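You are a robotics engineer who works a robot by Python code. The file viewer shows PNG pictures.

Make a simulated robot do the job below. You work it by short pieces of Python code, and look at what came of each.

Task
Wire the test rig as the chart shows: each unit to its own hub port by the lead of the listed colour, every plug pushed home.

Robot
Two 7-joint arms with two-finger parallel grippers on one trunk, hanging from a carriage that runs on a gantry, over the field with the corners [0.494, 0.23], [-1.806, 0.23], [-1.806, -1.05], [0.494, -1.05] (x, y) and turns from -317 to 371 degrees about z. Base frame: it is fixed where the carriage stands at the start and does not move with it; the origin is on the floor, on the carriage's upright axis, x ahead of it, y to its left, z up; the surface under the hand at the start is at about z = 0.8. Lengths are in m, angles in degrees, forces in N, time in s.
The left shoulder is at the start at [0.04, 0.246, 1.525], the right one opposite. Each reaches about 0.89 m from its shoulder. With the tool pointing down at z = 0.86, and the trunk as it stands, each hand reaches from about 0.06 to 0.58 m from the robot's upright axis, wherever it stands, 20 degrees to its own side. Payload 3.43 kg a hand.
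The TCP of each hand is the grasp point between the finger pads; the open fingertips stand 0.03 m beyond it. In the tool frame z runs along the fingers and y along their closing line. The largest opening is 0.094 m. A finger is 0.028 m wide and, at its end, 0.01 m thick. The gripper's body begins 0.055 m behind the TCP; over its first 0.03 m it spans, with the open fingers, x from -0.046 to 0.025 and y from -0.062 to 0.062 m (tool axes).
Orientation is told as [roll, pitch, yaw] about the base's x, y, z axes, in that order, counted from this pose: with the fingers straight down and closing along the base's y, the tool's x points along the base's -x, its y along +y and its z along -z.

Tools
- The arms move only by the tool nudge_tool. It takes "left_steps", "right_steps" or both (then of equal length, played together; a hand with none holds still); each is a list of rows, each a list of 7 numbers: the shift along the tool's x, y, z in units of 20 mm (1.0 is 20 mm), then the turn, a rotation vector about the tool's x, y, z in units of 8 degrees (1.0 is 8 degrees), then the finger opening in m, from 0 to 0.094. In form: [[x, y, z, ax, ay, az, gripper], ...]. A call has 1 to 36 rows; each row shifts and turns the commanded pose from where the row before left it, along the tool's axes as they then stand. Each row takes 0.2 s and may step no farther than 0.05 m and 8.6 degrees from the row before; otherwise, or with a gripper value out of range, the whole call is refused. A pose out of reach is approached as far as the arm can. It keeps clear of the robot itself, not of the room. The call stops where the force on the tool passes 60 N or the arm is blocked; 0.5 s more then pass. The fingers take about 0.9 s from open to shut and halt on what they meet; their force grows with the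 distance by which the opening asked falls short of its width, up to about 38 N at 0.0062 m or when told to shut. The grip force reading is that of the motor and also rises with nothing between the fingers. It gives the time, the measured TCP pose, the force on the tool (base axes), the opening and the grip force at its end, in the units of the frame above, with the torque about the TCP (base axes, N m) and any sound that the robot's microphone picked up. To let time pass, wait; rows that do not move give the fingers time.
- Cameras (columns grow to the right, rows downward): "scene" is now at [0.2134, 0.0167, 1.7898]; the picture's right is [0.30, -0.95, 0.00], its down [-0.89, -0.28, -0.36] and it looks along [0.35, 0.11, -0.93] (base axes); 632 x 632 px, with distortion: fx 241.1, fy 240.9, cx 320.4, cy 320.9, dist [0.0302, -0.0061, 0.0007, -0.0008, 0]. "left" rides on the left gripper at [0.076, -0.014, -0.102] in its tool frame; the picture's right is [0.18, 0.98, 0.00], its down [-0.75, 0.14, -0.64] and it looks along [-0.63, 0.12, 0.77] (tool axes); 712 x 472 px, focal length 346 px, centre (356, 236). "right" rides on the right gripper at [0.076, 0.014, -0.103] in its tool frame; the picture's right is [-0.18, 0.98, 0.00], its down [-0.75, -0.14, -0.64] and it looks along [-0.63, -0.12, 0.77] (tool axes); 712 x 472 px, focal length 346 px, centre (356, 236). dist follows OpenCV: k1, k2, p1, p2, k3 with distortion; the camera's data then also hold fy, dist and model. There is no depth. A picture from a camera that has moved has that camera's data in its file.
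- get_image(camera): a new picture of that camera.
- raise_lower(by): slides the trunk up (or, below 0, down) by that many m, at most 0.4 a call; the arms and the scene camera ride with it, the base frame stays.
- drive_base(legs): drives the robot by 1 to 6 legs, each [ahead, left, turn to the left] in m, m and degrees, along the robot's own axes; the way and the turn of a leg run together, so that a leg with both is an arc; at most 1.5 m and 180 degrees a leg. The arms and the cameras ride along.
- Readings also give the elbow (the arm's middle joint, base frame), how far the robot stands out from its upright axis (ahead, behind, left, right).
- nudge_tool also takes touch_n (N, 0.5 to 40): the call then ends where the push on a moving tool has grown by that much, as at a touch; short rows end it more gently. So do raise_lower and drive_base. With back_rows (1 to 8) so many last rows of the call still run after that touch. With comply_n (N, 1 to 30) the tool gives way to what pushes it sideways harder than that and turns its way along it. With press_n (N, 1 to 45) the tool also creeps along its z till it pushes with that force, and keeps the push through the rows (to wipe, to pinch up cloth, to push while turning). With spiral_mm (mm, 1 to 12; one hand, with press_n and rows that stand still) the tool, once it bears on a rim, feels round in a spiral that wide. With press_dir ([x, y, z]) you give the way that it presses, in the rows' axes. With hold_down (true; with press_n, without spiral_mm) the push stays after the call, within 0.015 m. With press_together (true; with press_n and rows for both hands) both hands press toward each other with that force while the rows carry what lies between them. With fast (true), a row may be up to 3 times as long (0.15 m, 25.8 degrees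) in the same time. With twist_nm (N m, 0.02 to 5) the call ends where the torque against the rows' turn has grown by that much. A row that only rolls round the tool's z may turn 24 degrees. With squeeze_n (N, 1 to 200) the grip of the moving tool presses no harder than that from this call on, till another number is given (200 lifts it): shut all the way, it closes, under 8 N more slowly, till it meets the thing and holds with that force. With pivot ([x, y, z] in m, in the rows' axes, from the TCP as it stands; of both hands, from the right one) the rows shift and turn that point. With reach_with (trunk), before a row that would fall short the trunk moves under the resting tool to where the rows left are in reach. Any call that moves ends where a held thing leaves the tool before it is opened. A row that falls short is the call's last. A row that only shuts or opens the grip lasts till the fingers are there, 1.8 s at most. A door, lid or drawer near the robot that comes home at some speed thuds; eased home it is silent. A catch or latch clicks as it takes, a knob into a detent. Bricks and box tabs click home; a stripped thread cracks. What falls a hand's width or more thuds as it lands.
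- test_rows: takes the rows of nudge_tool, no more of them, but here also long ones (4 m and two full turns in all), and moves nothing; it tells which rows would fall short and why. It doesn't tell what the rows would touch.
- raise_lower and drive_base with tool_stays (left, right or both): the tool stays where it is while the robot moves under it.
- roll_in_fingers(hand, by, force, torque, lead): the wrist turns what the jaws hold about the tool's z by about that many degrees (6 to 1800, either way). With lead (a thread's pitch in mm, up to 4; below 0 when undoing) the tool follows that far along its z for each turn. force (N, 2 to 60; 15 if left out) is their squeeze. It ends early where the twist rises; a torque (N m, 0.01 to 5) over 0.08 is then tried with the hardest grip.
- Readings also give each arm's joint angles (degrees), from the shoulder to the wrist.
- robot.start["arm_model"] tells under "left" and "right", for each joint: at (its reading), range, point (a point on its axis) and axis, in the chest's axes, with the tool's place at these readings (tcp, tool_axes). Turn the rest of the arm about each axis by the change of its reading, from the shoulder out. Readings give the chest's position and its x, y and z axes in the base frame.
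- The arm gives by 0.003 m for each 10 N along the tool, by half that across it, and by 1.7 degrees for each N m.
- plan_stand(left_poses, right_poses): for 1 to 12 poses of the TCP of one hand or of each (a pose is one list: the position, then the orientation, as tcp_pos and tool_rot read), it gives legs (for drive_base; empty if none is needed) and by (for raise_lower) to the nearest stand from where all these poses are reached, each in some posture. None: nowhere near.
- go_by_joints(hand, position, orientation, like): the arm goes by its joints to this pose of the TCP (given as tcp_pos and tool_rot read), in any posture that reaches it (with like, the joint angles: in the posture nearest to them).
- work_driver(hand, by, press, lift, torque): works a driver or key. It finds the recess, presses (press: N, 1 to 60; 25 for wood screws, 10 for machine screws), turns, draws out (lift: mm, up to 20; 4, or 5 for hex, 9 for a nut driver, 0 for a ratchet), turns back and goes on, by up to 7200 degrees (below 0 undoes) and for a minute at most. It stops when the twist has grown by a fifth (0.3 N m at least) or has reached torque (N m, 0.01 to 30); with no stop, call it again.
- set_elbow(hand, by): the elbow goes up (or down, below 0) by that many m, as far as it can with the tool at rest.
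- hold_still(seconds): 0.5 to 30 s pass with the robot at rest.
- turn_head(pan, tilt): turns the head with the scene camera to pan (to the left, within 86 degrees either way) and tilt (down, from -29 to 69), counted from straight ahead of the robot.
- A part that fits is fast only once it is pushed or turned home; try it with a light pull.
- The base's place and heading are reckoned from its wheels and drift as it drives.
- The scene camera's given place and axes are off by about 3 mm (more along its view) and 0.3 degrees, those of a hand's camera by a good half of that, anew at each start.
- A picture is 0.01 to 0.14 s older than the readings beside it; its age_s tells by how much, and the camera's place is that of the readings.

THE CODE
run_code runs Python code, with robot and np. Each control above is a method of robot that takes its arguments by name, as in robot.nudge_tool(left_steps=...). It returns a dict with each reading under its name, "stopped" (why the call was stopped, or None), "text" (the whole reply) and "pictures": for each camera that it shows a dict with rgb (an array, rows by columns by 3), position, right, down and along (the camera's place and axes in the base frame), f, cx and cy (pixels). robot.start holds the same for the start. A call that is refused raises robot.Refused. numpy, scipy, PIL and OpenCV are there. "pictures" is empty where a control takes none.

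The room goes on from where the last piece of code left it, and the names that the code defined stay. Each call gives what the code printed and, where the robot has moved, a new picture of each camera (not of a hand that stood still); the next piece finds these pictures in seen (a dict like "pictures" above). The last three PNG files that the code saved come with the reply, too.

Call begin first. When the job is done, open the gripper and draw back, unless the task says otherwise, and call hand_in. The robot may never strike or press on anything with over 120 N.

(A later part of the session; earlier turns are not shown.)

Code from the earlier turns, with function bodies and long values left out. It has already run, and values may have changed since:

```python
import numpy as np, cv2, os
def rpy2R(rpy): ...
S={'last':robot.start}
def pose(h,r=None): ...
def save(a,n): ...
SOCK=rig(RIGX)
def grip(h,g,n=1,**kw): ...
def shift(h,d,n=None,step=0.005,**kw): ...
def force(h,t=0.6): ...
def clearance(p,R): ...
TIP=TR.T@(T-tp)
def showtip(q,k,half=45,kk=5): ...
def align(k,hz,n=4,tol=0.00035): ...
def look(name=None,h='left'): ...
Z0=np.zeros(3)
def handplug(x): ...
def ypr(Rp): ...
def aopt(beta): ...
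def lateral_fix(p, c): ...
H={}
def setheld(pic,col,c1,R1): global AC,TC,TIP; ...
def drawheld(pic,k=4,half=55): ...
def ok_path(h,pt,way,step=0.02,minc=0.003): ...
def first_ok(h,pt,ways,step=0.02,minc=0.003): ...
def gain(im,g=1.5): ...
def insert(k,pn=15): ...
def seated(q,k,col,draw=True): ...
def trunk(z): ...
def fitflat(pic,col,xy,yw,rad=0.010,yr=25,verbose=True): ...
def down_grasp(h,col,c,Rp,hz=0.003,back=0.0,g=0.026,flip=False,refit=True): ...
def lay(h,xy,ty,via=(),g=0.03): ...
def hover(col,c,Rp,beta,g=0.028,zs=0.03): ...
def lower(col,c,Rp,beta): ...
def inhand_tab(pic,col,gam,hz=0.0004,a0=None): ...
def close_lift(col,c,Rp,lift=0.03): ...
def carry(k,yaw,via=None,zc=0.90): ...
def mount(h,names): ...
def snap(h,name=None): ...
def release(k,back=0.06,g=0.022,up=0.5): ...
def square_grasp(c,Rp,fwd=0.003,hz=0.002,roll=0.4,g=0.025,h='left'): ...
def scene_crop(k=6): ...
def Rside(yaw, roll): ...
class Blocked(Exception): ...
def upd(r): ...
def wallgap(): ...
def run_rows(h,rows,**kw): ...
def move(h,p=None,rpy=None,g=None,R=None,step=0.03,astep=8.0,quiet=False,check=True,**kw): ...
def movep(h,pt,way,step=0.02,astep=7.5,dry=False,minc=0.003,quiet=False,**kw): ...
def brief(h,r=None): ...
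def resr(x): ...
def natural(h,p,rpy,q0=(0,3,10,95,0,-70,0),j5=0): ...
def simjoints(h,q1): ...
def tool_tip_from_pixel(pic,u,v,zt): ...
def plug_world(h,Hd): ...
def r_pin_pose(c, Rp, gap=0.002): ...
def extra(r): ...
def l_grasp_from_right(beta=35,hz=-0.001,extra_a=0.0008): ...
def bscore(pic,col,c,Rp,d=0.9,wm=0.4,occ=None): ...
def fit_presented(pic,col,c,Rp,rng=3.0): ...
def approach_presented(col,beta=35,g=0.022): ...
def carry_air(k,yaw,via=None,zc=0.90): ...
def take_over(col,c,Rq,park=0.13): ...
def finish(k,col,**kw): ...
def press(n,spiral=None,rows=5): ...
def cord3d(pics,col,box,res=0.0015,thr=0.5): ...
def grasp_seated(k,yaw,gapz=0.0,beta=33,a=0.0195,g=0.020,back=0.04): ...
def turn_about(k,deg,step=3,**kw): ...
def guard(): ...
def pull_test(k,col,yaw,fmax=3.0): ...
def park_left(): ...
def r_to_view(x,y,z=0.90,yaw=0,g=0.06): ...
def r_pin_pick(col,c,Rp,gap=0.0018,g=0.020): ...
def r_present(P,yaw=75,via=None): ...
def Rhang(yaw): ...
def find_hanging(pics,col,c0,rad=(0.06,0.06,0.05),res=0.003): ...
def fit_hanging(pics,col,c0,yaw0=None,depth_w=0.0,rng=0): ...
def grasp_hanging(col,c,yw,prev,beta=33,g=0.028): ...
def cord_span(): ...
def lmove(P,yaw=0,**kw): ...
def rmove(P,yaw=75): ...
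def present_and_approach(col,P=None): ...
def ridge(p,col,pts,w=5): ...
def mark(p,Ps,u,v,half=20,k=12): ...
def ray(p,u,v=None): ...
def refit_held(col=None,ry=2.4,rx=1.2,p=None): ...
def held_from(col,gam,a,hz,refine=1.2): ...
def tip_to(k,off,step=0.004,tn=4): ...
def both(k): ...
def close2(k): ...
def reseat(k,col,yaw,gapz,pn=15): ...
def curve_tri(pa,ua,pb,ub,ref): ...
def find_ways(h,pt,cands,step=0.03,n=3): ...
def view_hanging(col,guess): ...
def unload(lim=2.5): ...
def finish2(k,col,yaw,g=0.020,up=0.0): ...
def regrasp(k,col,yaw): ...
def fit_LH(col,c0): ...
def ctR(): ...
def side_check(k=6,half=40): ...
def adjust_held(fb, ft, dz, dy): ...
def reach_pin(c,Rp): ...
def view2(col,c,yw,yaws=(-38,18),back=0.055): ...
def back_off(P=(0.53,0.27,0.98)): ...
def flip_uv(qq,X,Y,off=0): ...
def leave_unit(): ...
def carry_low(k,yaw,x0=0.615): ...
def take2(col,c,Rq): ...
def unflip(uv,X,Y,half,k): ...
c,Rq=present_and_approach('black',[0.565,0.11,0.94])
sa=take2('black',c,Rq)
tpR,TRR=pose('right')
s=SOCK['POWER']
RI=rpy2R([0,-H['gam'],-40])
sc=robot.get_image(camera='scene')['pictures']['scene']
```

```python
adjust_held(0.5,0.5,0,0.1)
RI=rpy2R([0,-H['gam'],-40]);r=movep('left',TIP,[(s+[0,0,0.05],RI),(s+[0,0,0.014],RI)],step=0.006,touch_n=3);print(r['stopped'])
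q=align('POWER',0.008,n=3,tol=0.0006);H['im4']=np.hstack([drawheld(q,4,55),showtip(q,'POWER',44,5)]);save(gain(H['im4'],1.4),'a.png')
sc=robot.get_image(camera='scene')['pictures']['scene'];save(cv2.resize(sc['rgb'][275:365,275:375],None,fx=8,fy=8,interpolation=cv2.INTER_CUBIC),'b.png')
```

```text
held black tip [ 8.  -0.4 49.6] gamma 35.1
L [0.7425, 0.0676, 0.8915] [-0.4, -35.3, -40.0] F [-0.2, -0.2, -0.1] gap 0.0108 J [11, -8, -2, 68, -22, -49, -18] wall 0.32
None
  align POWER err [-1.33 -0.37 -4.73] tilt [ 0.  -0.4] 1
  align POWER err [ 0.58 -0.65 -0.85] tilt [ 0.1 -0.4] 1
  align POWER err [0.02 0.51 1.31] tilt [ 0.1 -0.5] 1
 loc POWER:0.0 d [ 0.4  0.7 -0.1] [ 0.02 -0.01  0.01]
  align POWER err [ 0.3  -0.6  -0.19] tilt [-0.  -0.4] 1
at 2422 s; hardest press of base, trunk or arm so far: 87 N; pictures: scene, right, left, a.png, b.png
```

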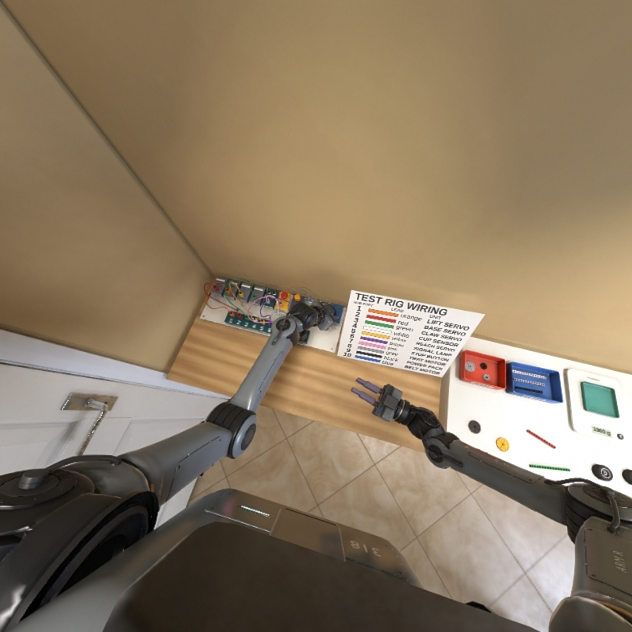

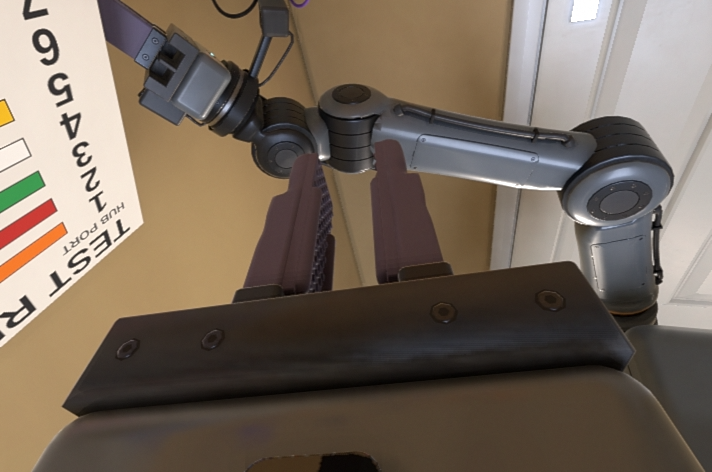

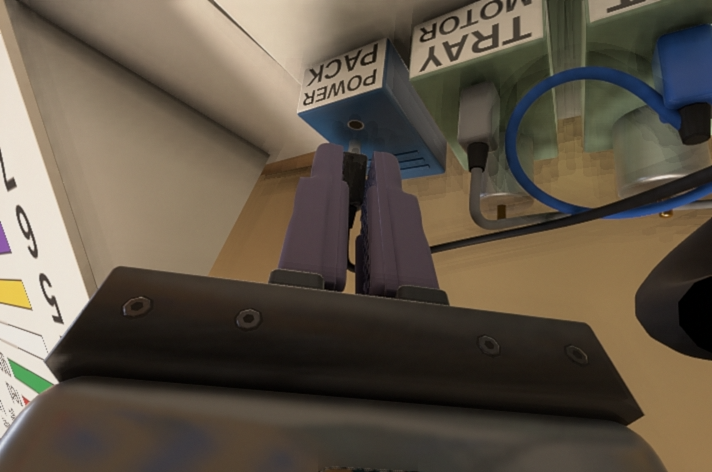

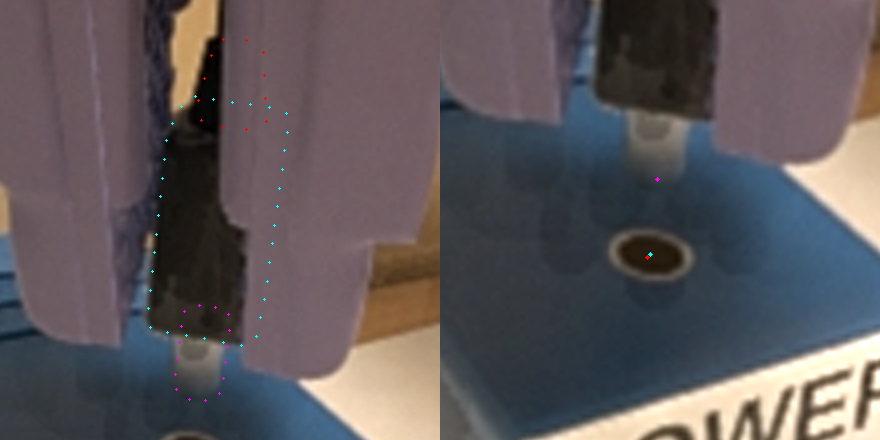

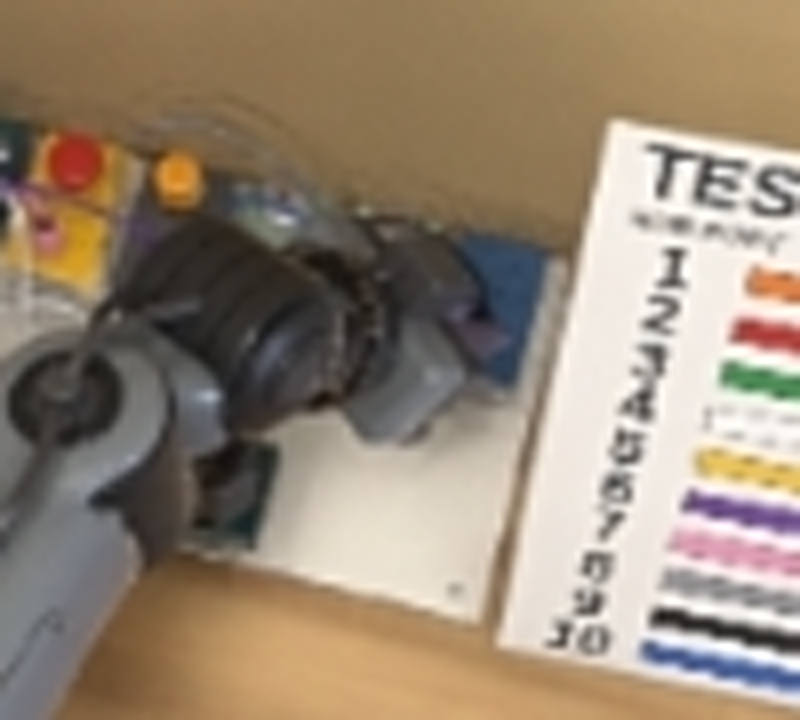

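```python
finish2('POWER','black',-40,g=0.019,up=0.4)
```

```text
(touch)
tip-socket mm [-1.62 -0.95 -1.52] 0
   the left tool went since the first touch: [-0.0006, 0.0005, -0.0059] | heard: snap
  F [-2.02, 0.41, 7.29] [-0.3, -36.7, -40.7]
tip-socket mm [-0.5  -1.14 -8.39] 0
 seat POWER black gap mm -1.8 (edge 6)
at 2434 s; hardest press of base, trunk or arm so far: 87 N; pictures: scene, left, a.png
```

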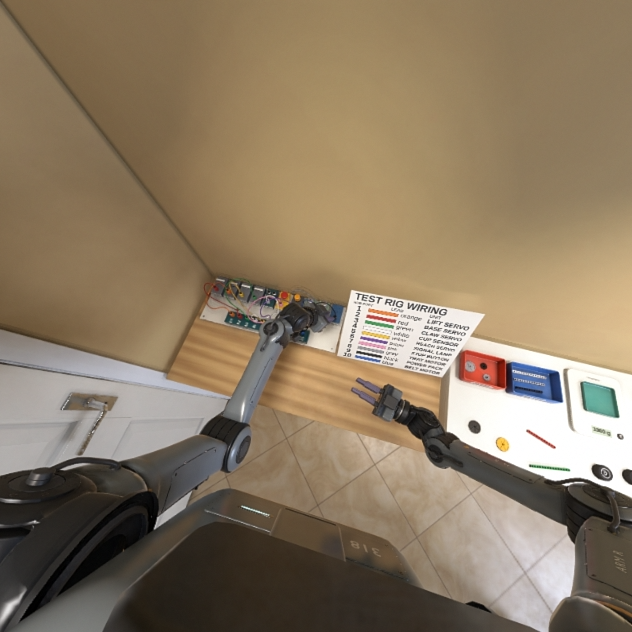

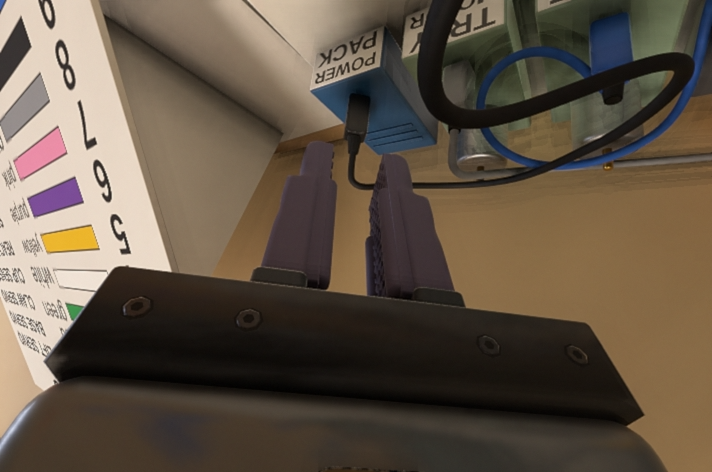

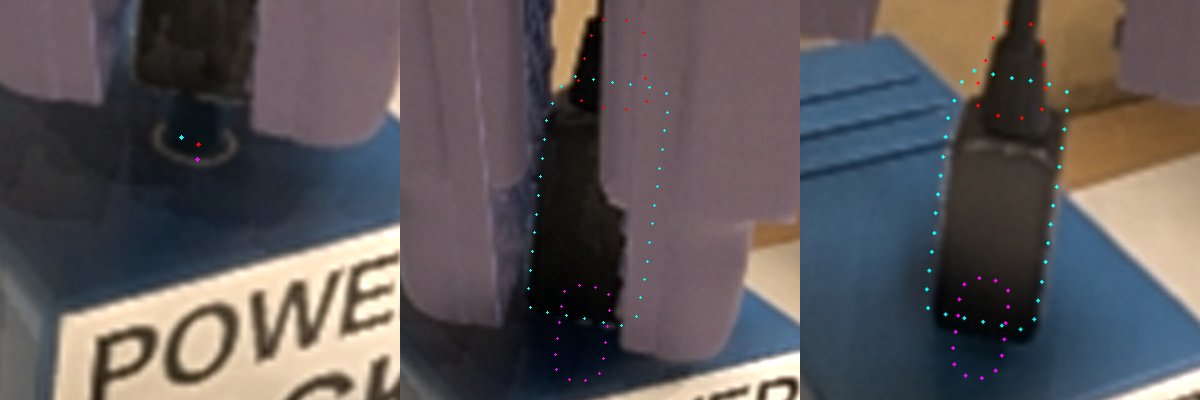

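```python
r=shift('left',[0,0.005,0.07],step=0.006,touch_n=2.5);print(r['stopped']);force('left',0.6);print(S['last']['left_mean force'])
grip('left',0.094);a=look()
W=find_ways('left',Z0,[[([0.60,0.12,1.0],rpy2R([0,-30,-15])),([0.57,0.16,0.97],rpy2R([0,-25,0]))]],n=1);movep('left',Z0,W[0],touch_n=4)
v1=look();save(gain(a['rgb'][::-1,::-1],1.3),'b.png');save(gain(cv2.resize(v1['rgb'][::-1,::-1][230:,60:660],None,fx=2.2,fy=2.2,interpolation=cv2.INTER_CUBIC),1.15),'a.png')
```

```text
None
[0.23, 0.13, 0.28]
[([0.6, 0.12, 1.0], [-0.0, -30.0, -15.0]), ([0.57, 0.16, 0.97], [0.0, -25.0, 0.0])]
L [0.5673, 0.1574, 0.9697] [0.2, -25.0, 0.3] F [0.6, 0.0, -0.4] gap 0.0939 J [-11, 19, -34, 116, 24, -74, 15] wall 0.21
at 2449 s; hardest press of base, trunk or arm so far: 87 N; pictures: scene, left, b.png, a.png
```

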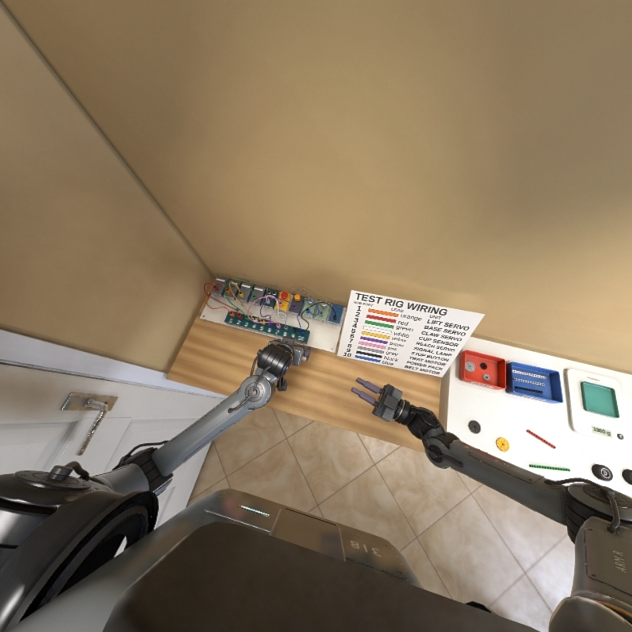

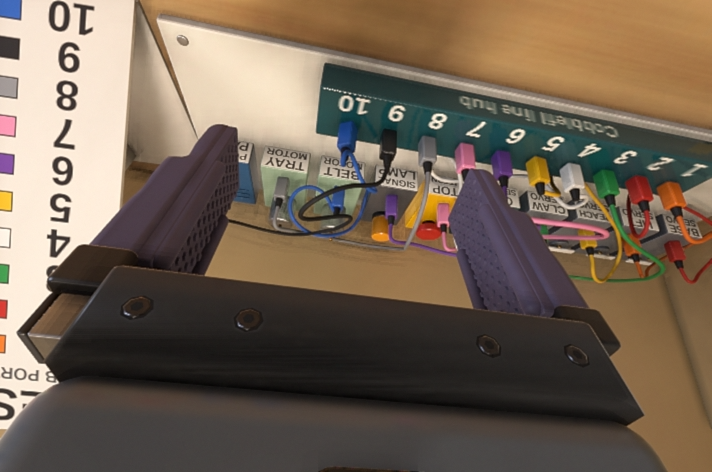

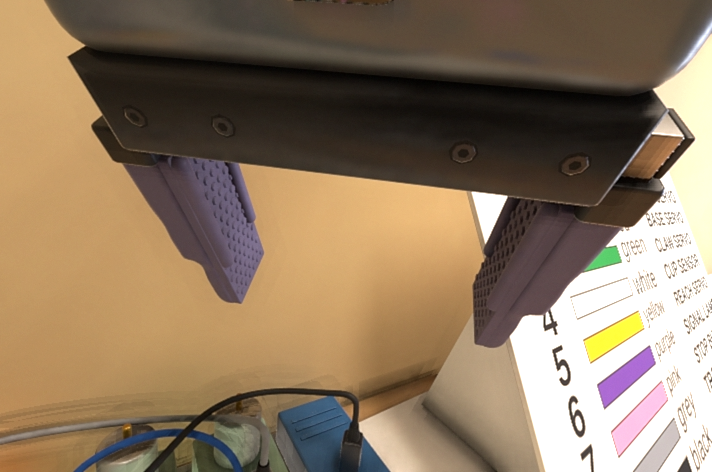

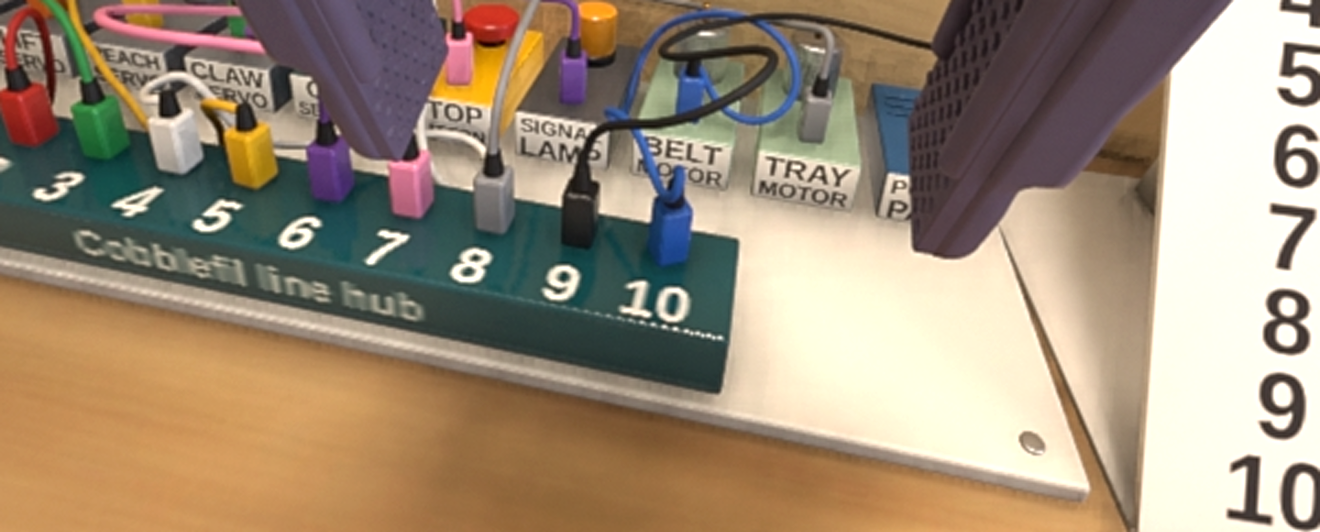

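```python
movep('left',Z0,[([0.57,0.33,0.98],rpy2R([0,-28,0]))],touch_n=4)
p=look()
print(type(p))
pic=robot.get_image(camera='left')['pictures']['left']
save(cv2.resize(gain(pic['rgb'][::-1,::-1].copy(),1.3),None,fx=2,fy=2,interpolation=cv2.INTER_CUBIC),'fin1.png')
```

```text
L [0.5721, 0.3325, 0.979] [-0.2, -28.2, -0.3] F [-0.6, -0.2, 0.4] gap 0.0939 J [-16, -13, 29, 117, -35, -70, 3] wall 0.24
<class 'dict'>
at 2458 s; hardest press of base, trunk or arm so far: 87 N; pictures: scene, left, fin1.png
```

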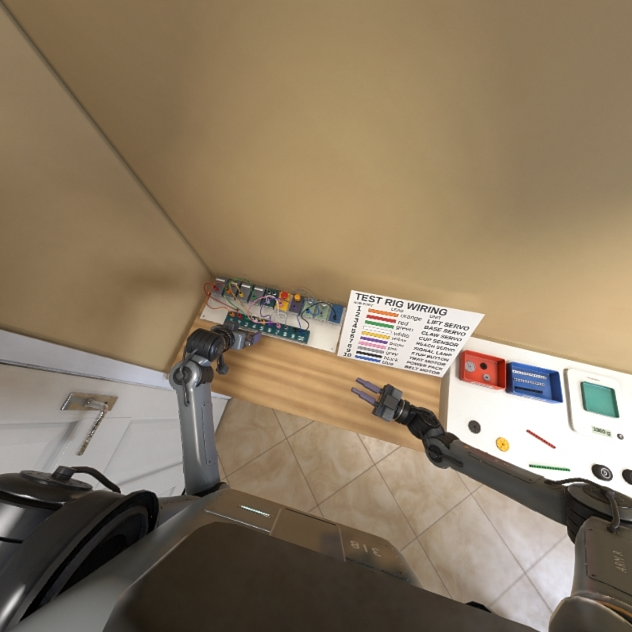

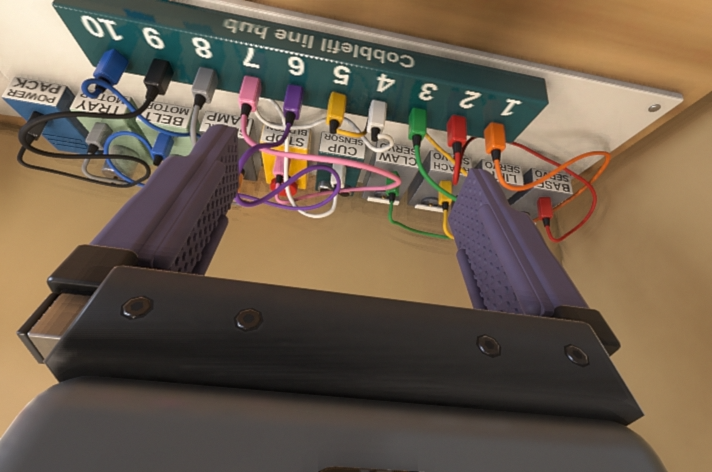

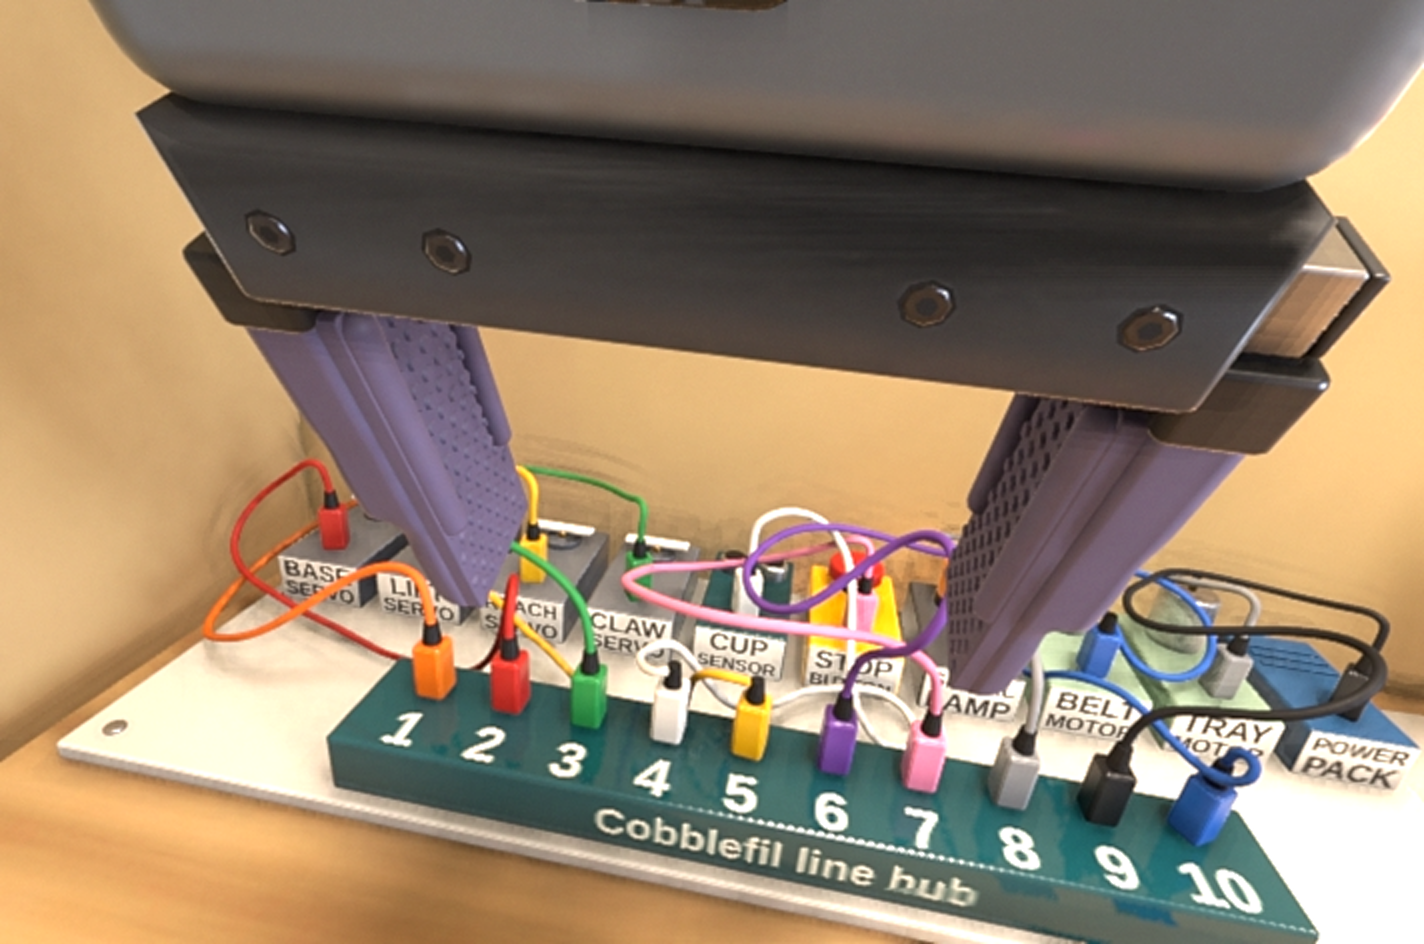

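```python
movep('left',Z0,[([0.59,0.42,0.985],rpy2R([0,-28,0]))],touch_n=4)
pic=robot.get_image(camera='left')['pictures']['left']
save(cv2.resize(gain(pic['rgb'][::-1,::-1].copy(),1.3),None,fx=2,fy=2,interpolation=cv2.INTER_CUBIC),'fin1.png')
movep('left',Z0,[([0.59,0.25,0.985],rpy2R([0,-28,0]))],touch_n=4)
pic=robot.get_image(camera='left')['pictures']['left']
save(cv2.resize(gain(pic['rgb'][::-1,::-1].copy(),1.3),None,fx=2,fy=2,interpolation=cv2.INTER_CUBIC),'fin2.png')
```

```text
L [0.5896, 0.4185, 0.986] [0.3, -28.1, -0.1] F [1.0, 0.6, -0.5] gap 0.0939 J [0, -11, 50, 108, -59, -73, 9] wall 0.16
L [0.5909, 0.2528, 0.9847] [0.0, -27.8, 0.2] F [-0.1, -0.5, 0.3] gap 0.0939 J [-19, 6, -1, 118, -10, -70, 15] wall 0.30
at 2469 s; hardest press of base, trunk or arm so far: 87 N; pictures: scene, right, left, fin1.png, fin2.png
```

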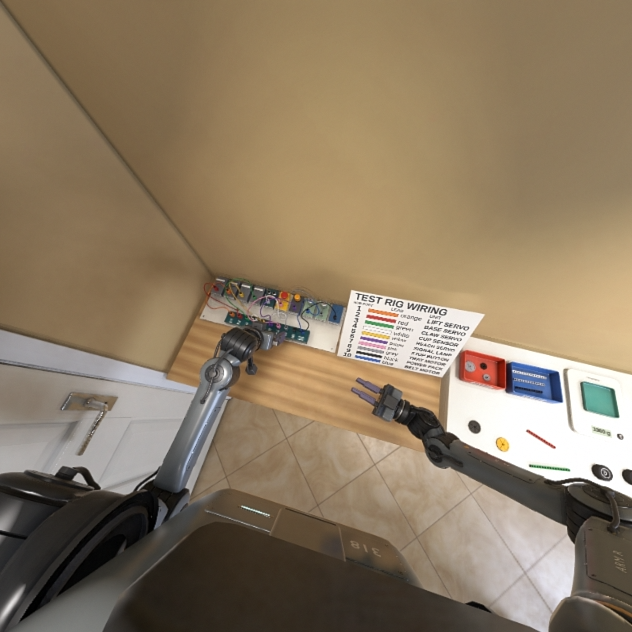

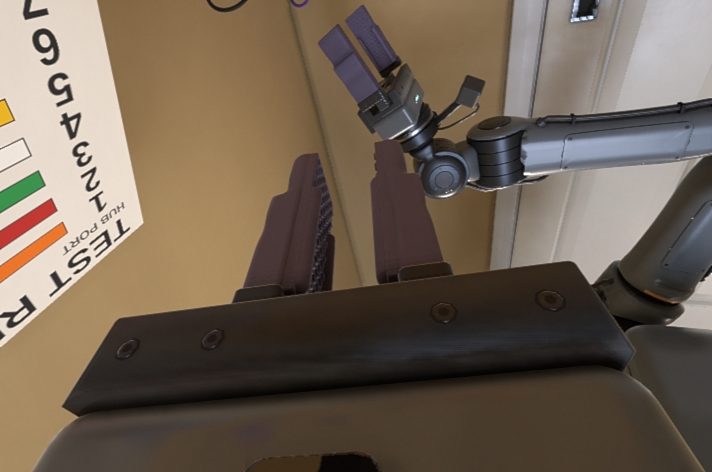

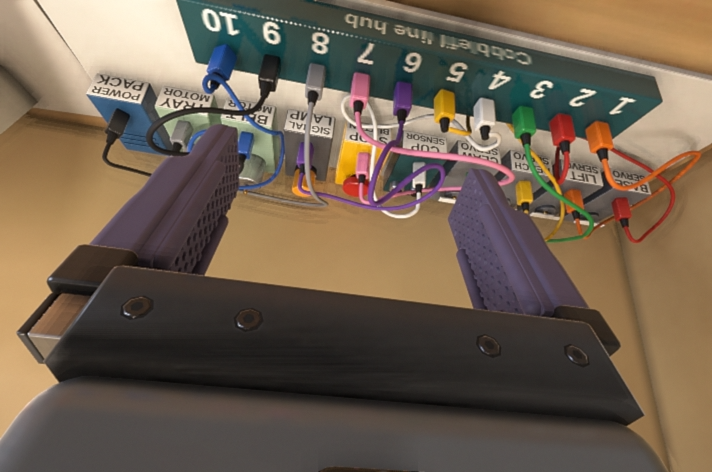

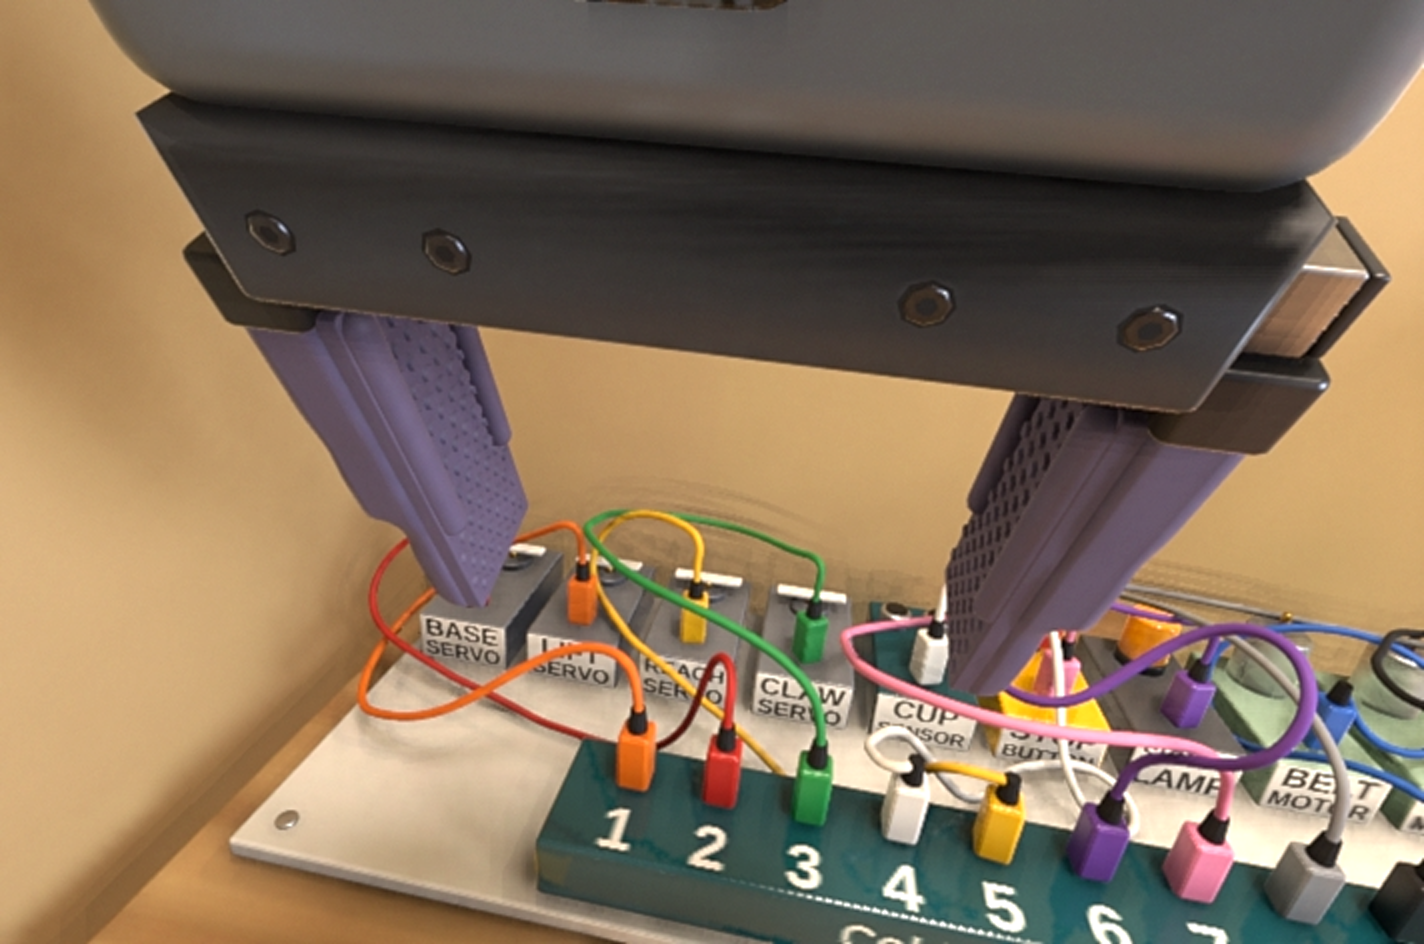

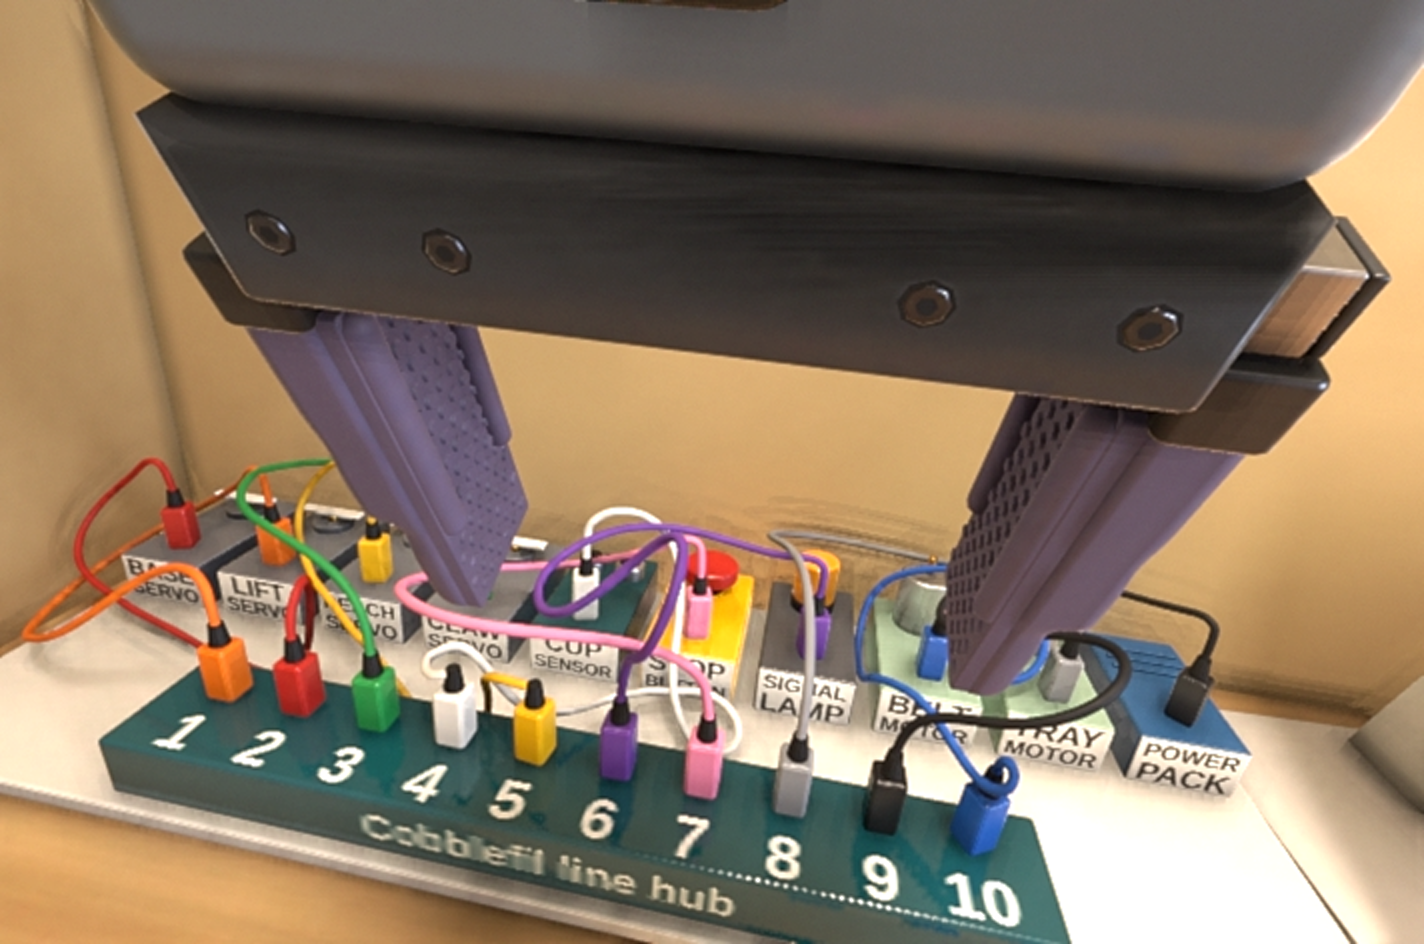

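```python
try:
    movep('left',Z0,[([0.48,0.28,1.03],rpy2R([0,-28,0]))],touch_n=4)
except Exception as e: print('L',e)
try:
    movep('right',Z0,[([0.46,-0.12,1.02],pose('right')[1])],touch_n=4)
except Exception as e: print('R',e)
grip('right',0.094,n=1)
r=robot.hold_still(seconds=2)
print(r['text'][:1200])
pic=robot.get_image(camera='scene')['pictures']['scene']
im=pic['rgb'][270:390,190:500]
save(cv2.resize(im,None,fx=5,fy=5,interpolation=cv2.INTER_CUBIC),'fin3.png')
```

```text
L [0.4805, 0.2778, 1.0278] [0.0, -27.8, 0.2] F [-0.2, 0.3, -0.7] gap 0.0939 J [-37, -10, 17, 137, -33, -69, 16] wall 0.29
R [0.4614, -0.1196, 1.0213] [-138.9, -90.0, -146.0] F [0.6, -0.5, -0.9] gap 0.022 J [38, 58, -116, 102, 36, 38, 42] wall 0.29
time_s: 2481.4
left_tcp_pos: [0.4806, 0.2777, 1.0277]
left_tool_rot: [0.0, -27.8, 0.2]
left_wrist_force: [0.7, 0.4, 1.0]
left_mean force: [-0.11, -0.01, -0.08]
left_moment: [0.01, 0.02, 0.01]
left_finger_gap: 0.0939
left_finger_force: 0.2
left_joint angles: [-36.6, -9.7, 16.9, 136.8, -33.3, -69.4, 15.7]
left_elbow: [0.05, 0.206, 1.1741]
right_tcp_pos: [0.4615, -0.1195, 1.0212]
right_tool_rot: [-151.0, -89.9, -133.8]
right_wrist_force: [0.4, -0.3, -1.1]
right_mean force: [-0.13, -0.06, 0.23]
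right_moment: [0.02, -0.01, -0.01]
right_finger_gap: 0.0942
right_finger_force: 0.0
right_joint angles: [37.9, 58.1, -115.6, 101.9, 36.0, 38.3, 41.6]
right_elbow: [0.3365, -0.5105, 1.2904]
trunk travel left (down, up): [-0.613, 0.168]
robot x, y, heading: [0.1836, 0.0083, 0.1]
stands out: [0.341, 0.212, 0.341, 0.598]
chest position: [0.1832, 0.0055, 1.4599]
chest axes: [[1.0, -0.0018, 0.0], [0.0018, 1.0, 0.0], [0.0, 0.0, 1.0]]
head pan, tilt: [15.1, 68.8]
hardest press of base, trunk or arm so far: 87 N
stops so far: 3
at 2481 s; hardest press of base, trunk or arm so far: 87 N; pictures: scene, right, left, fin3.png
```

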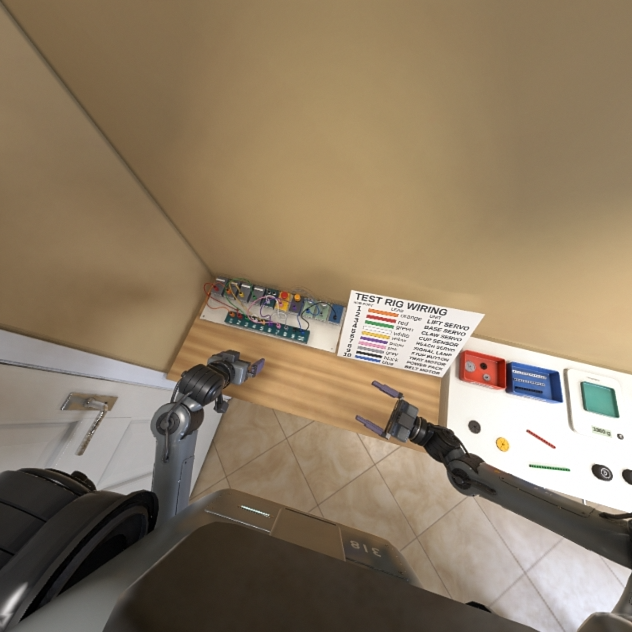

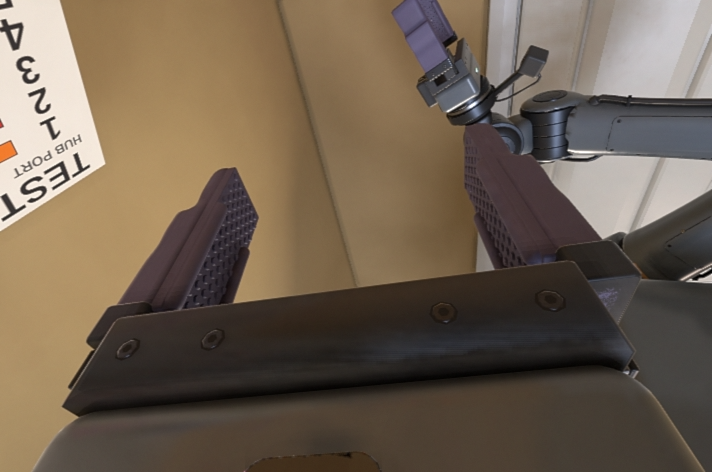

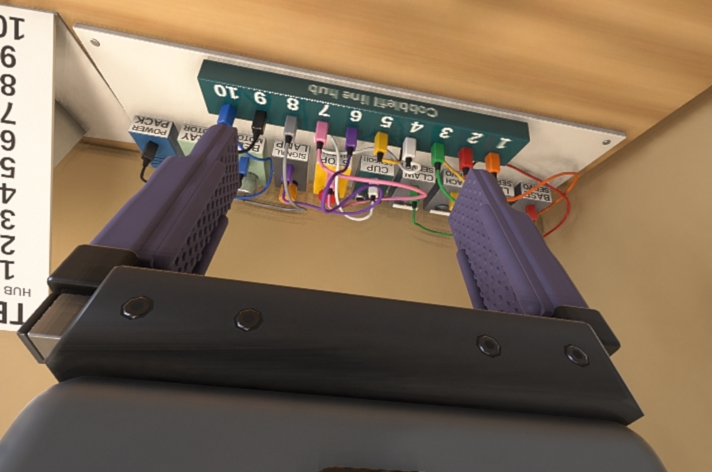

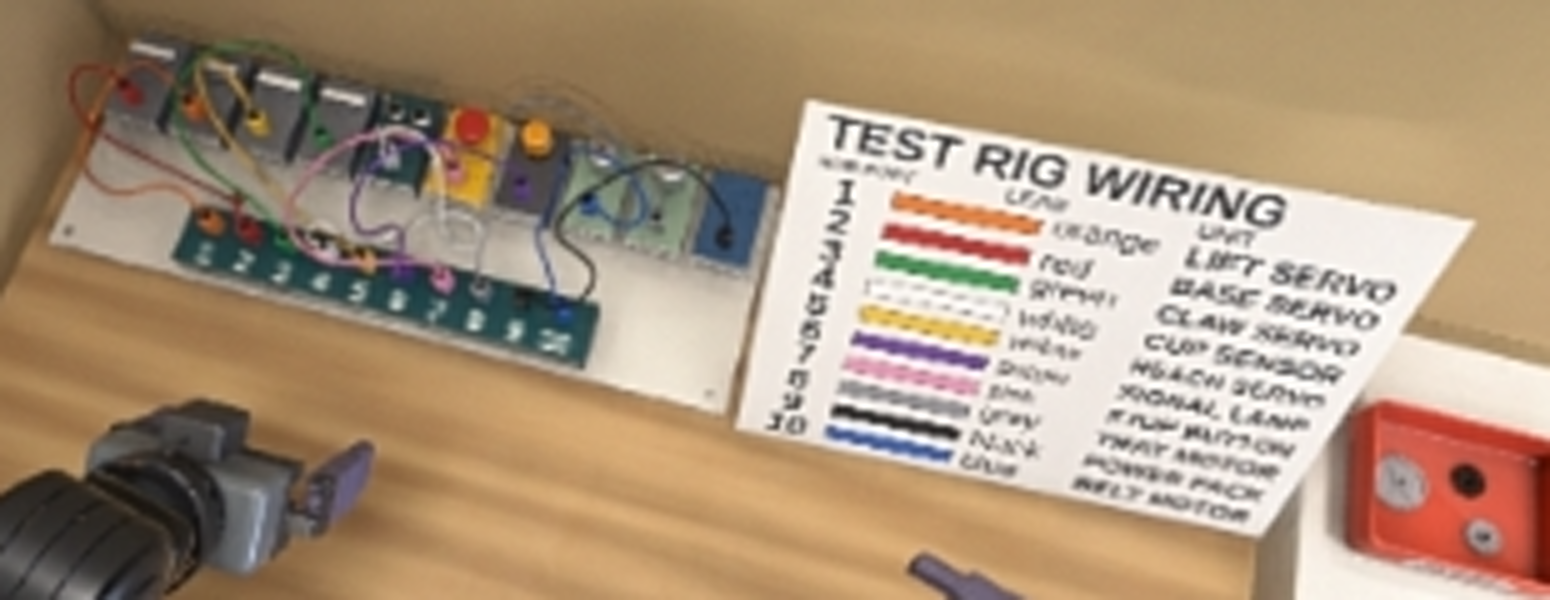

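Request:
hand_in()

```text
Handed in.
```

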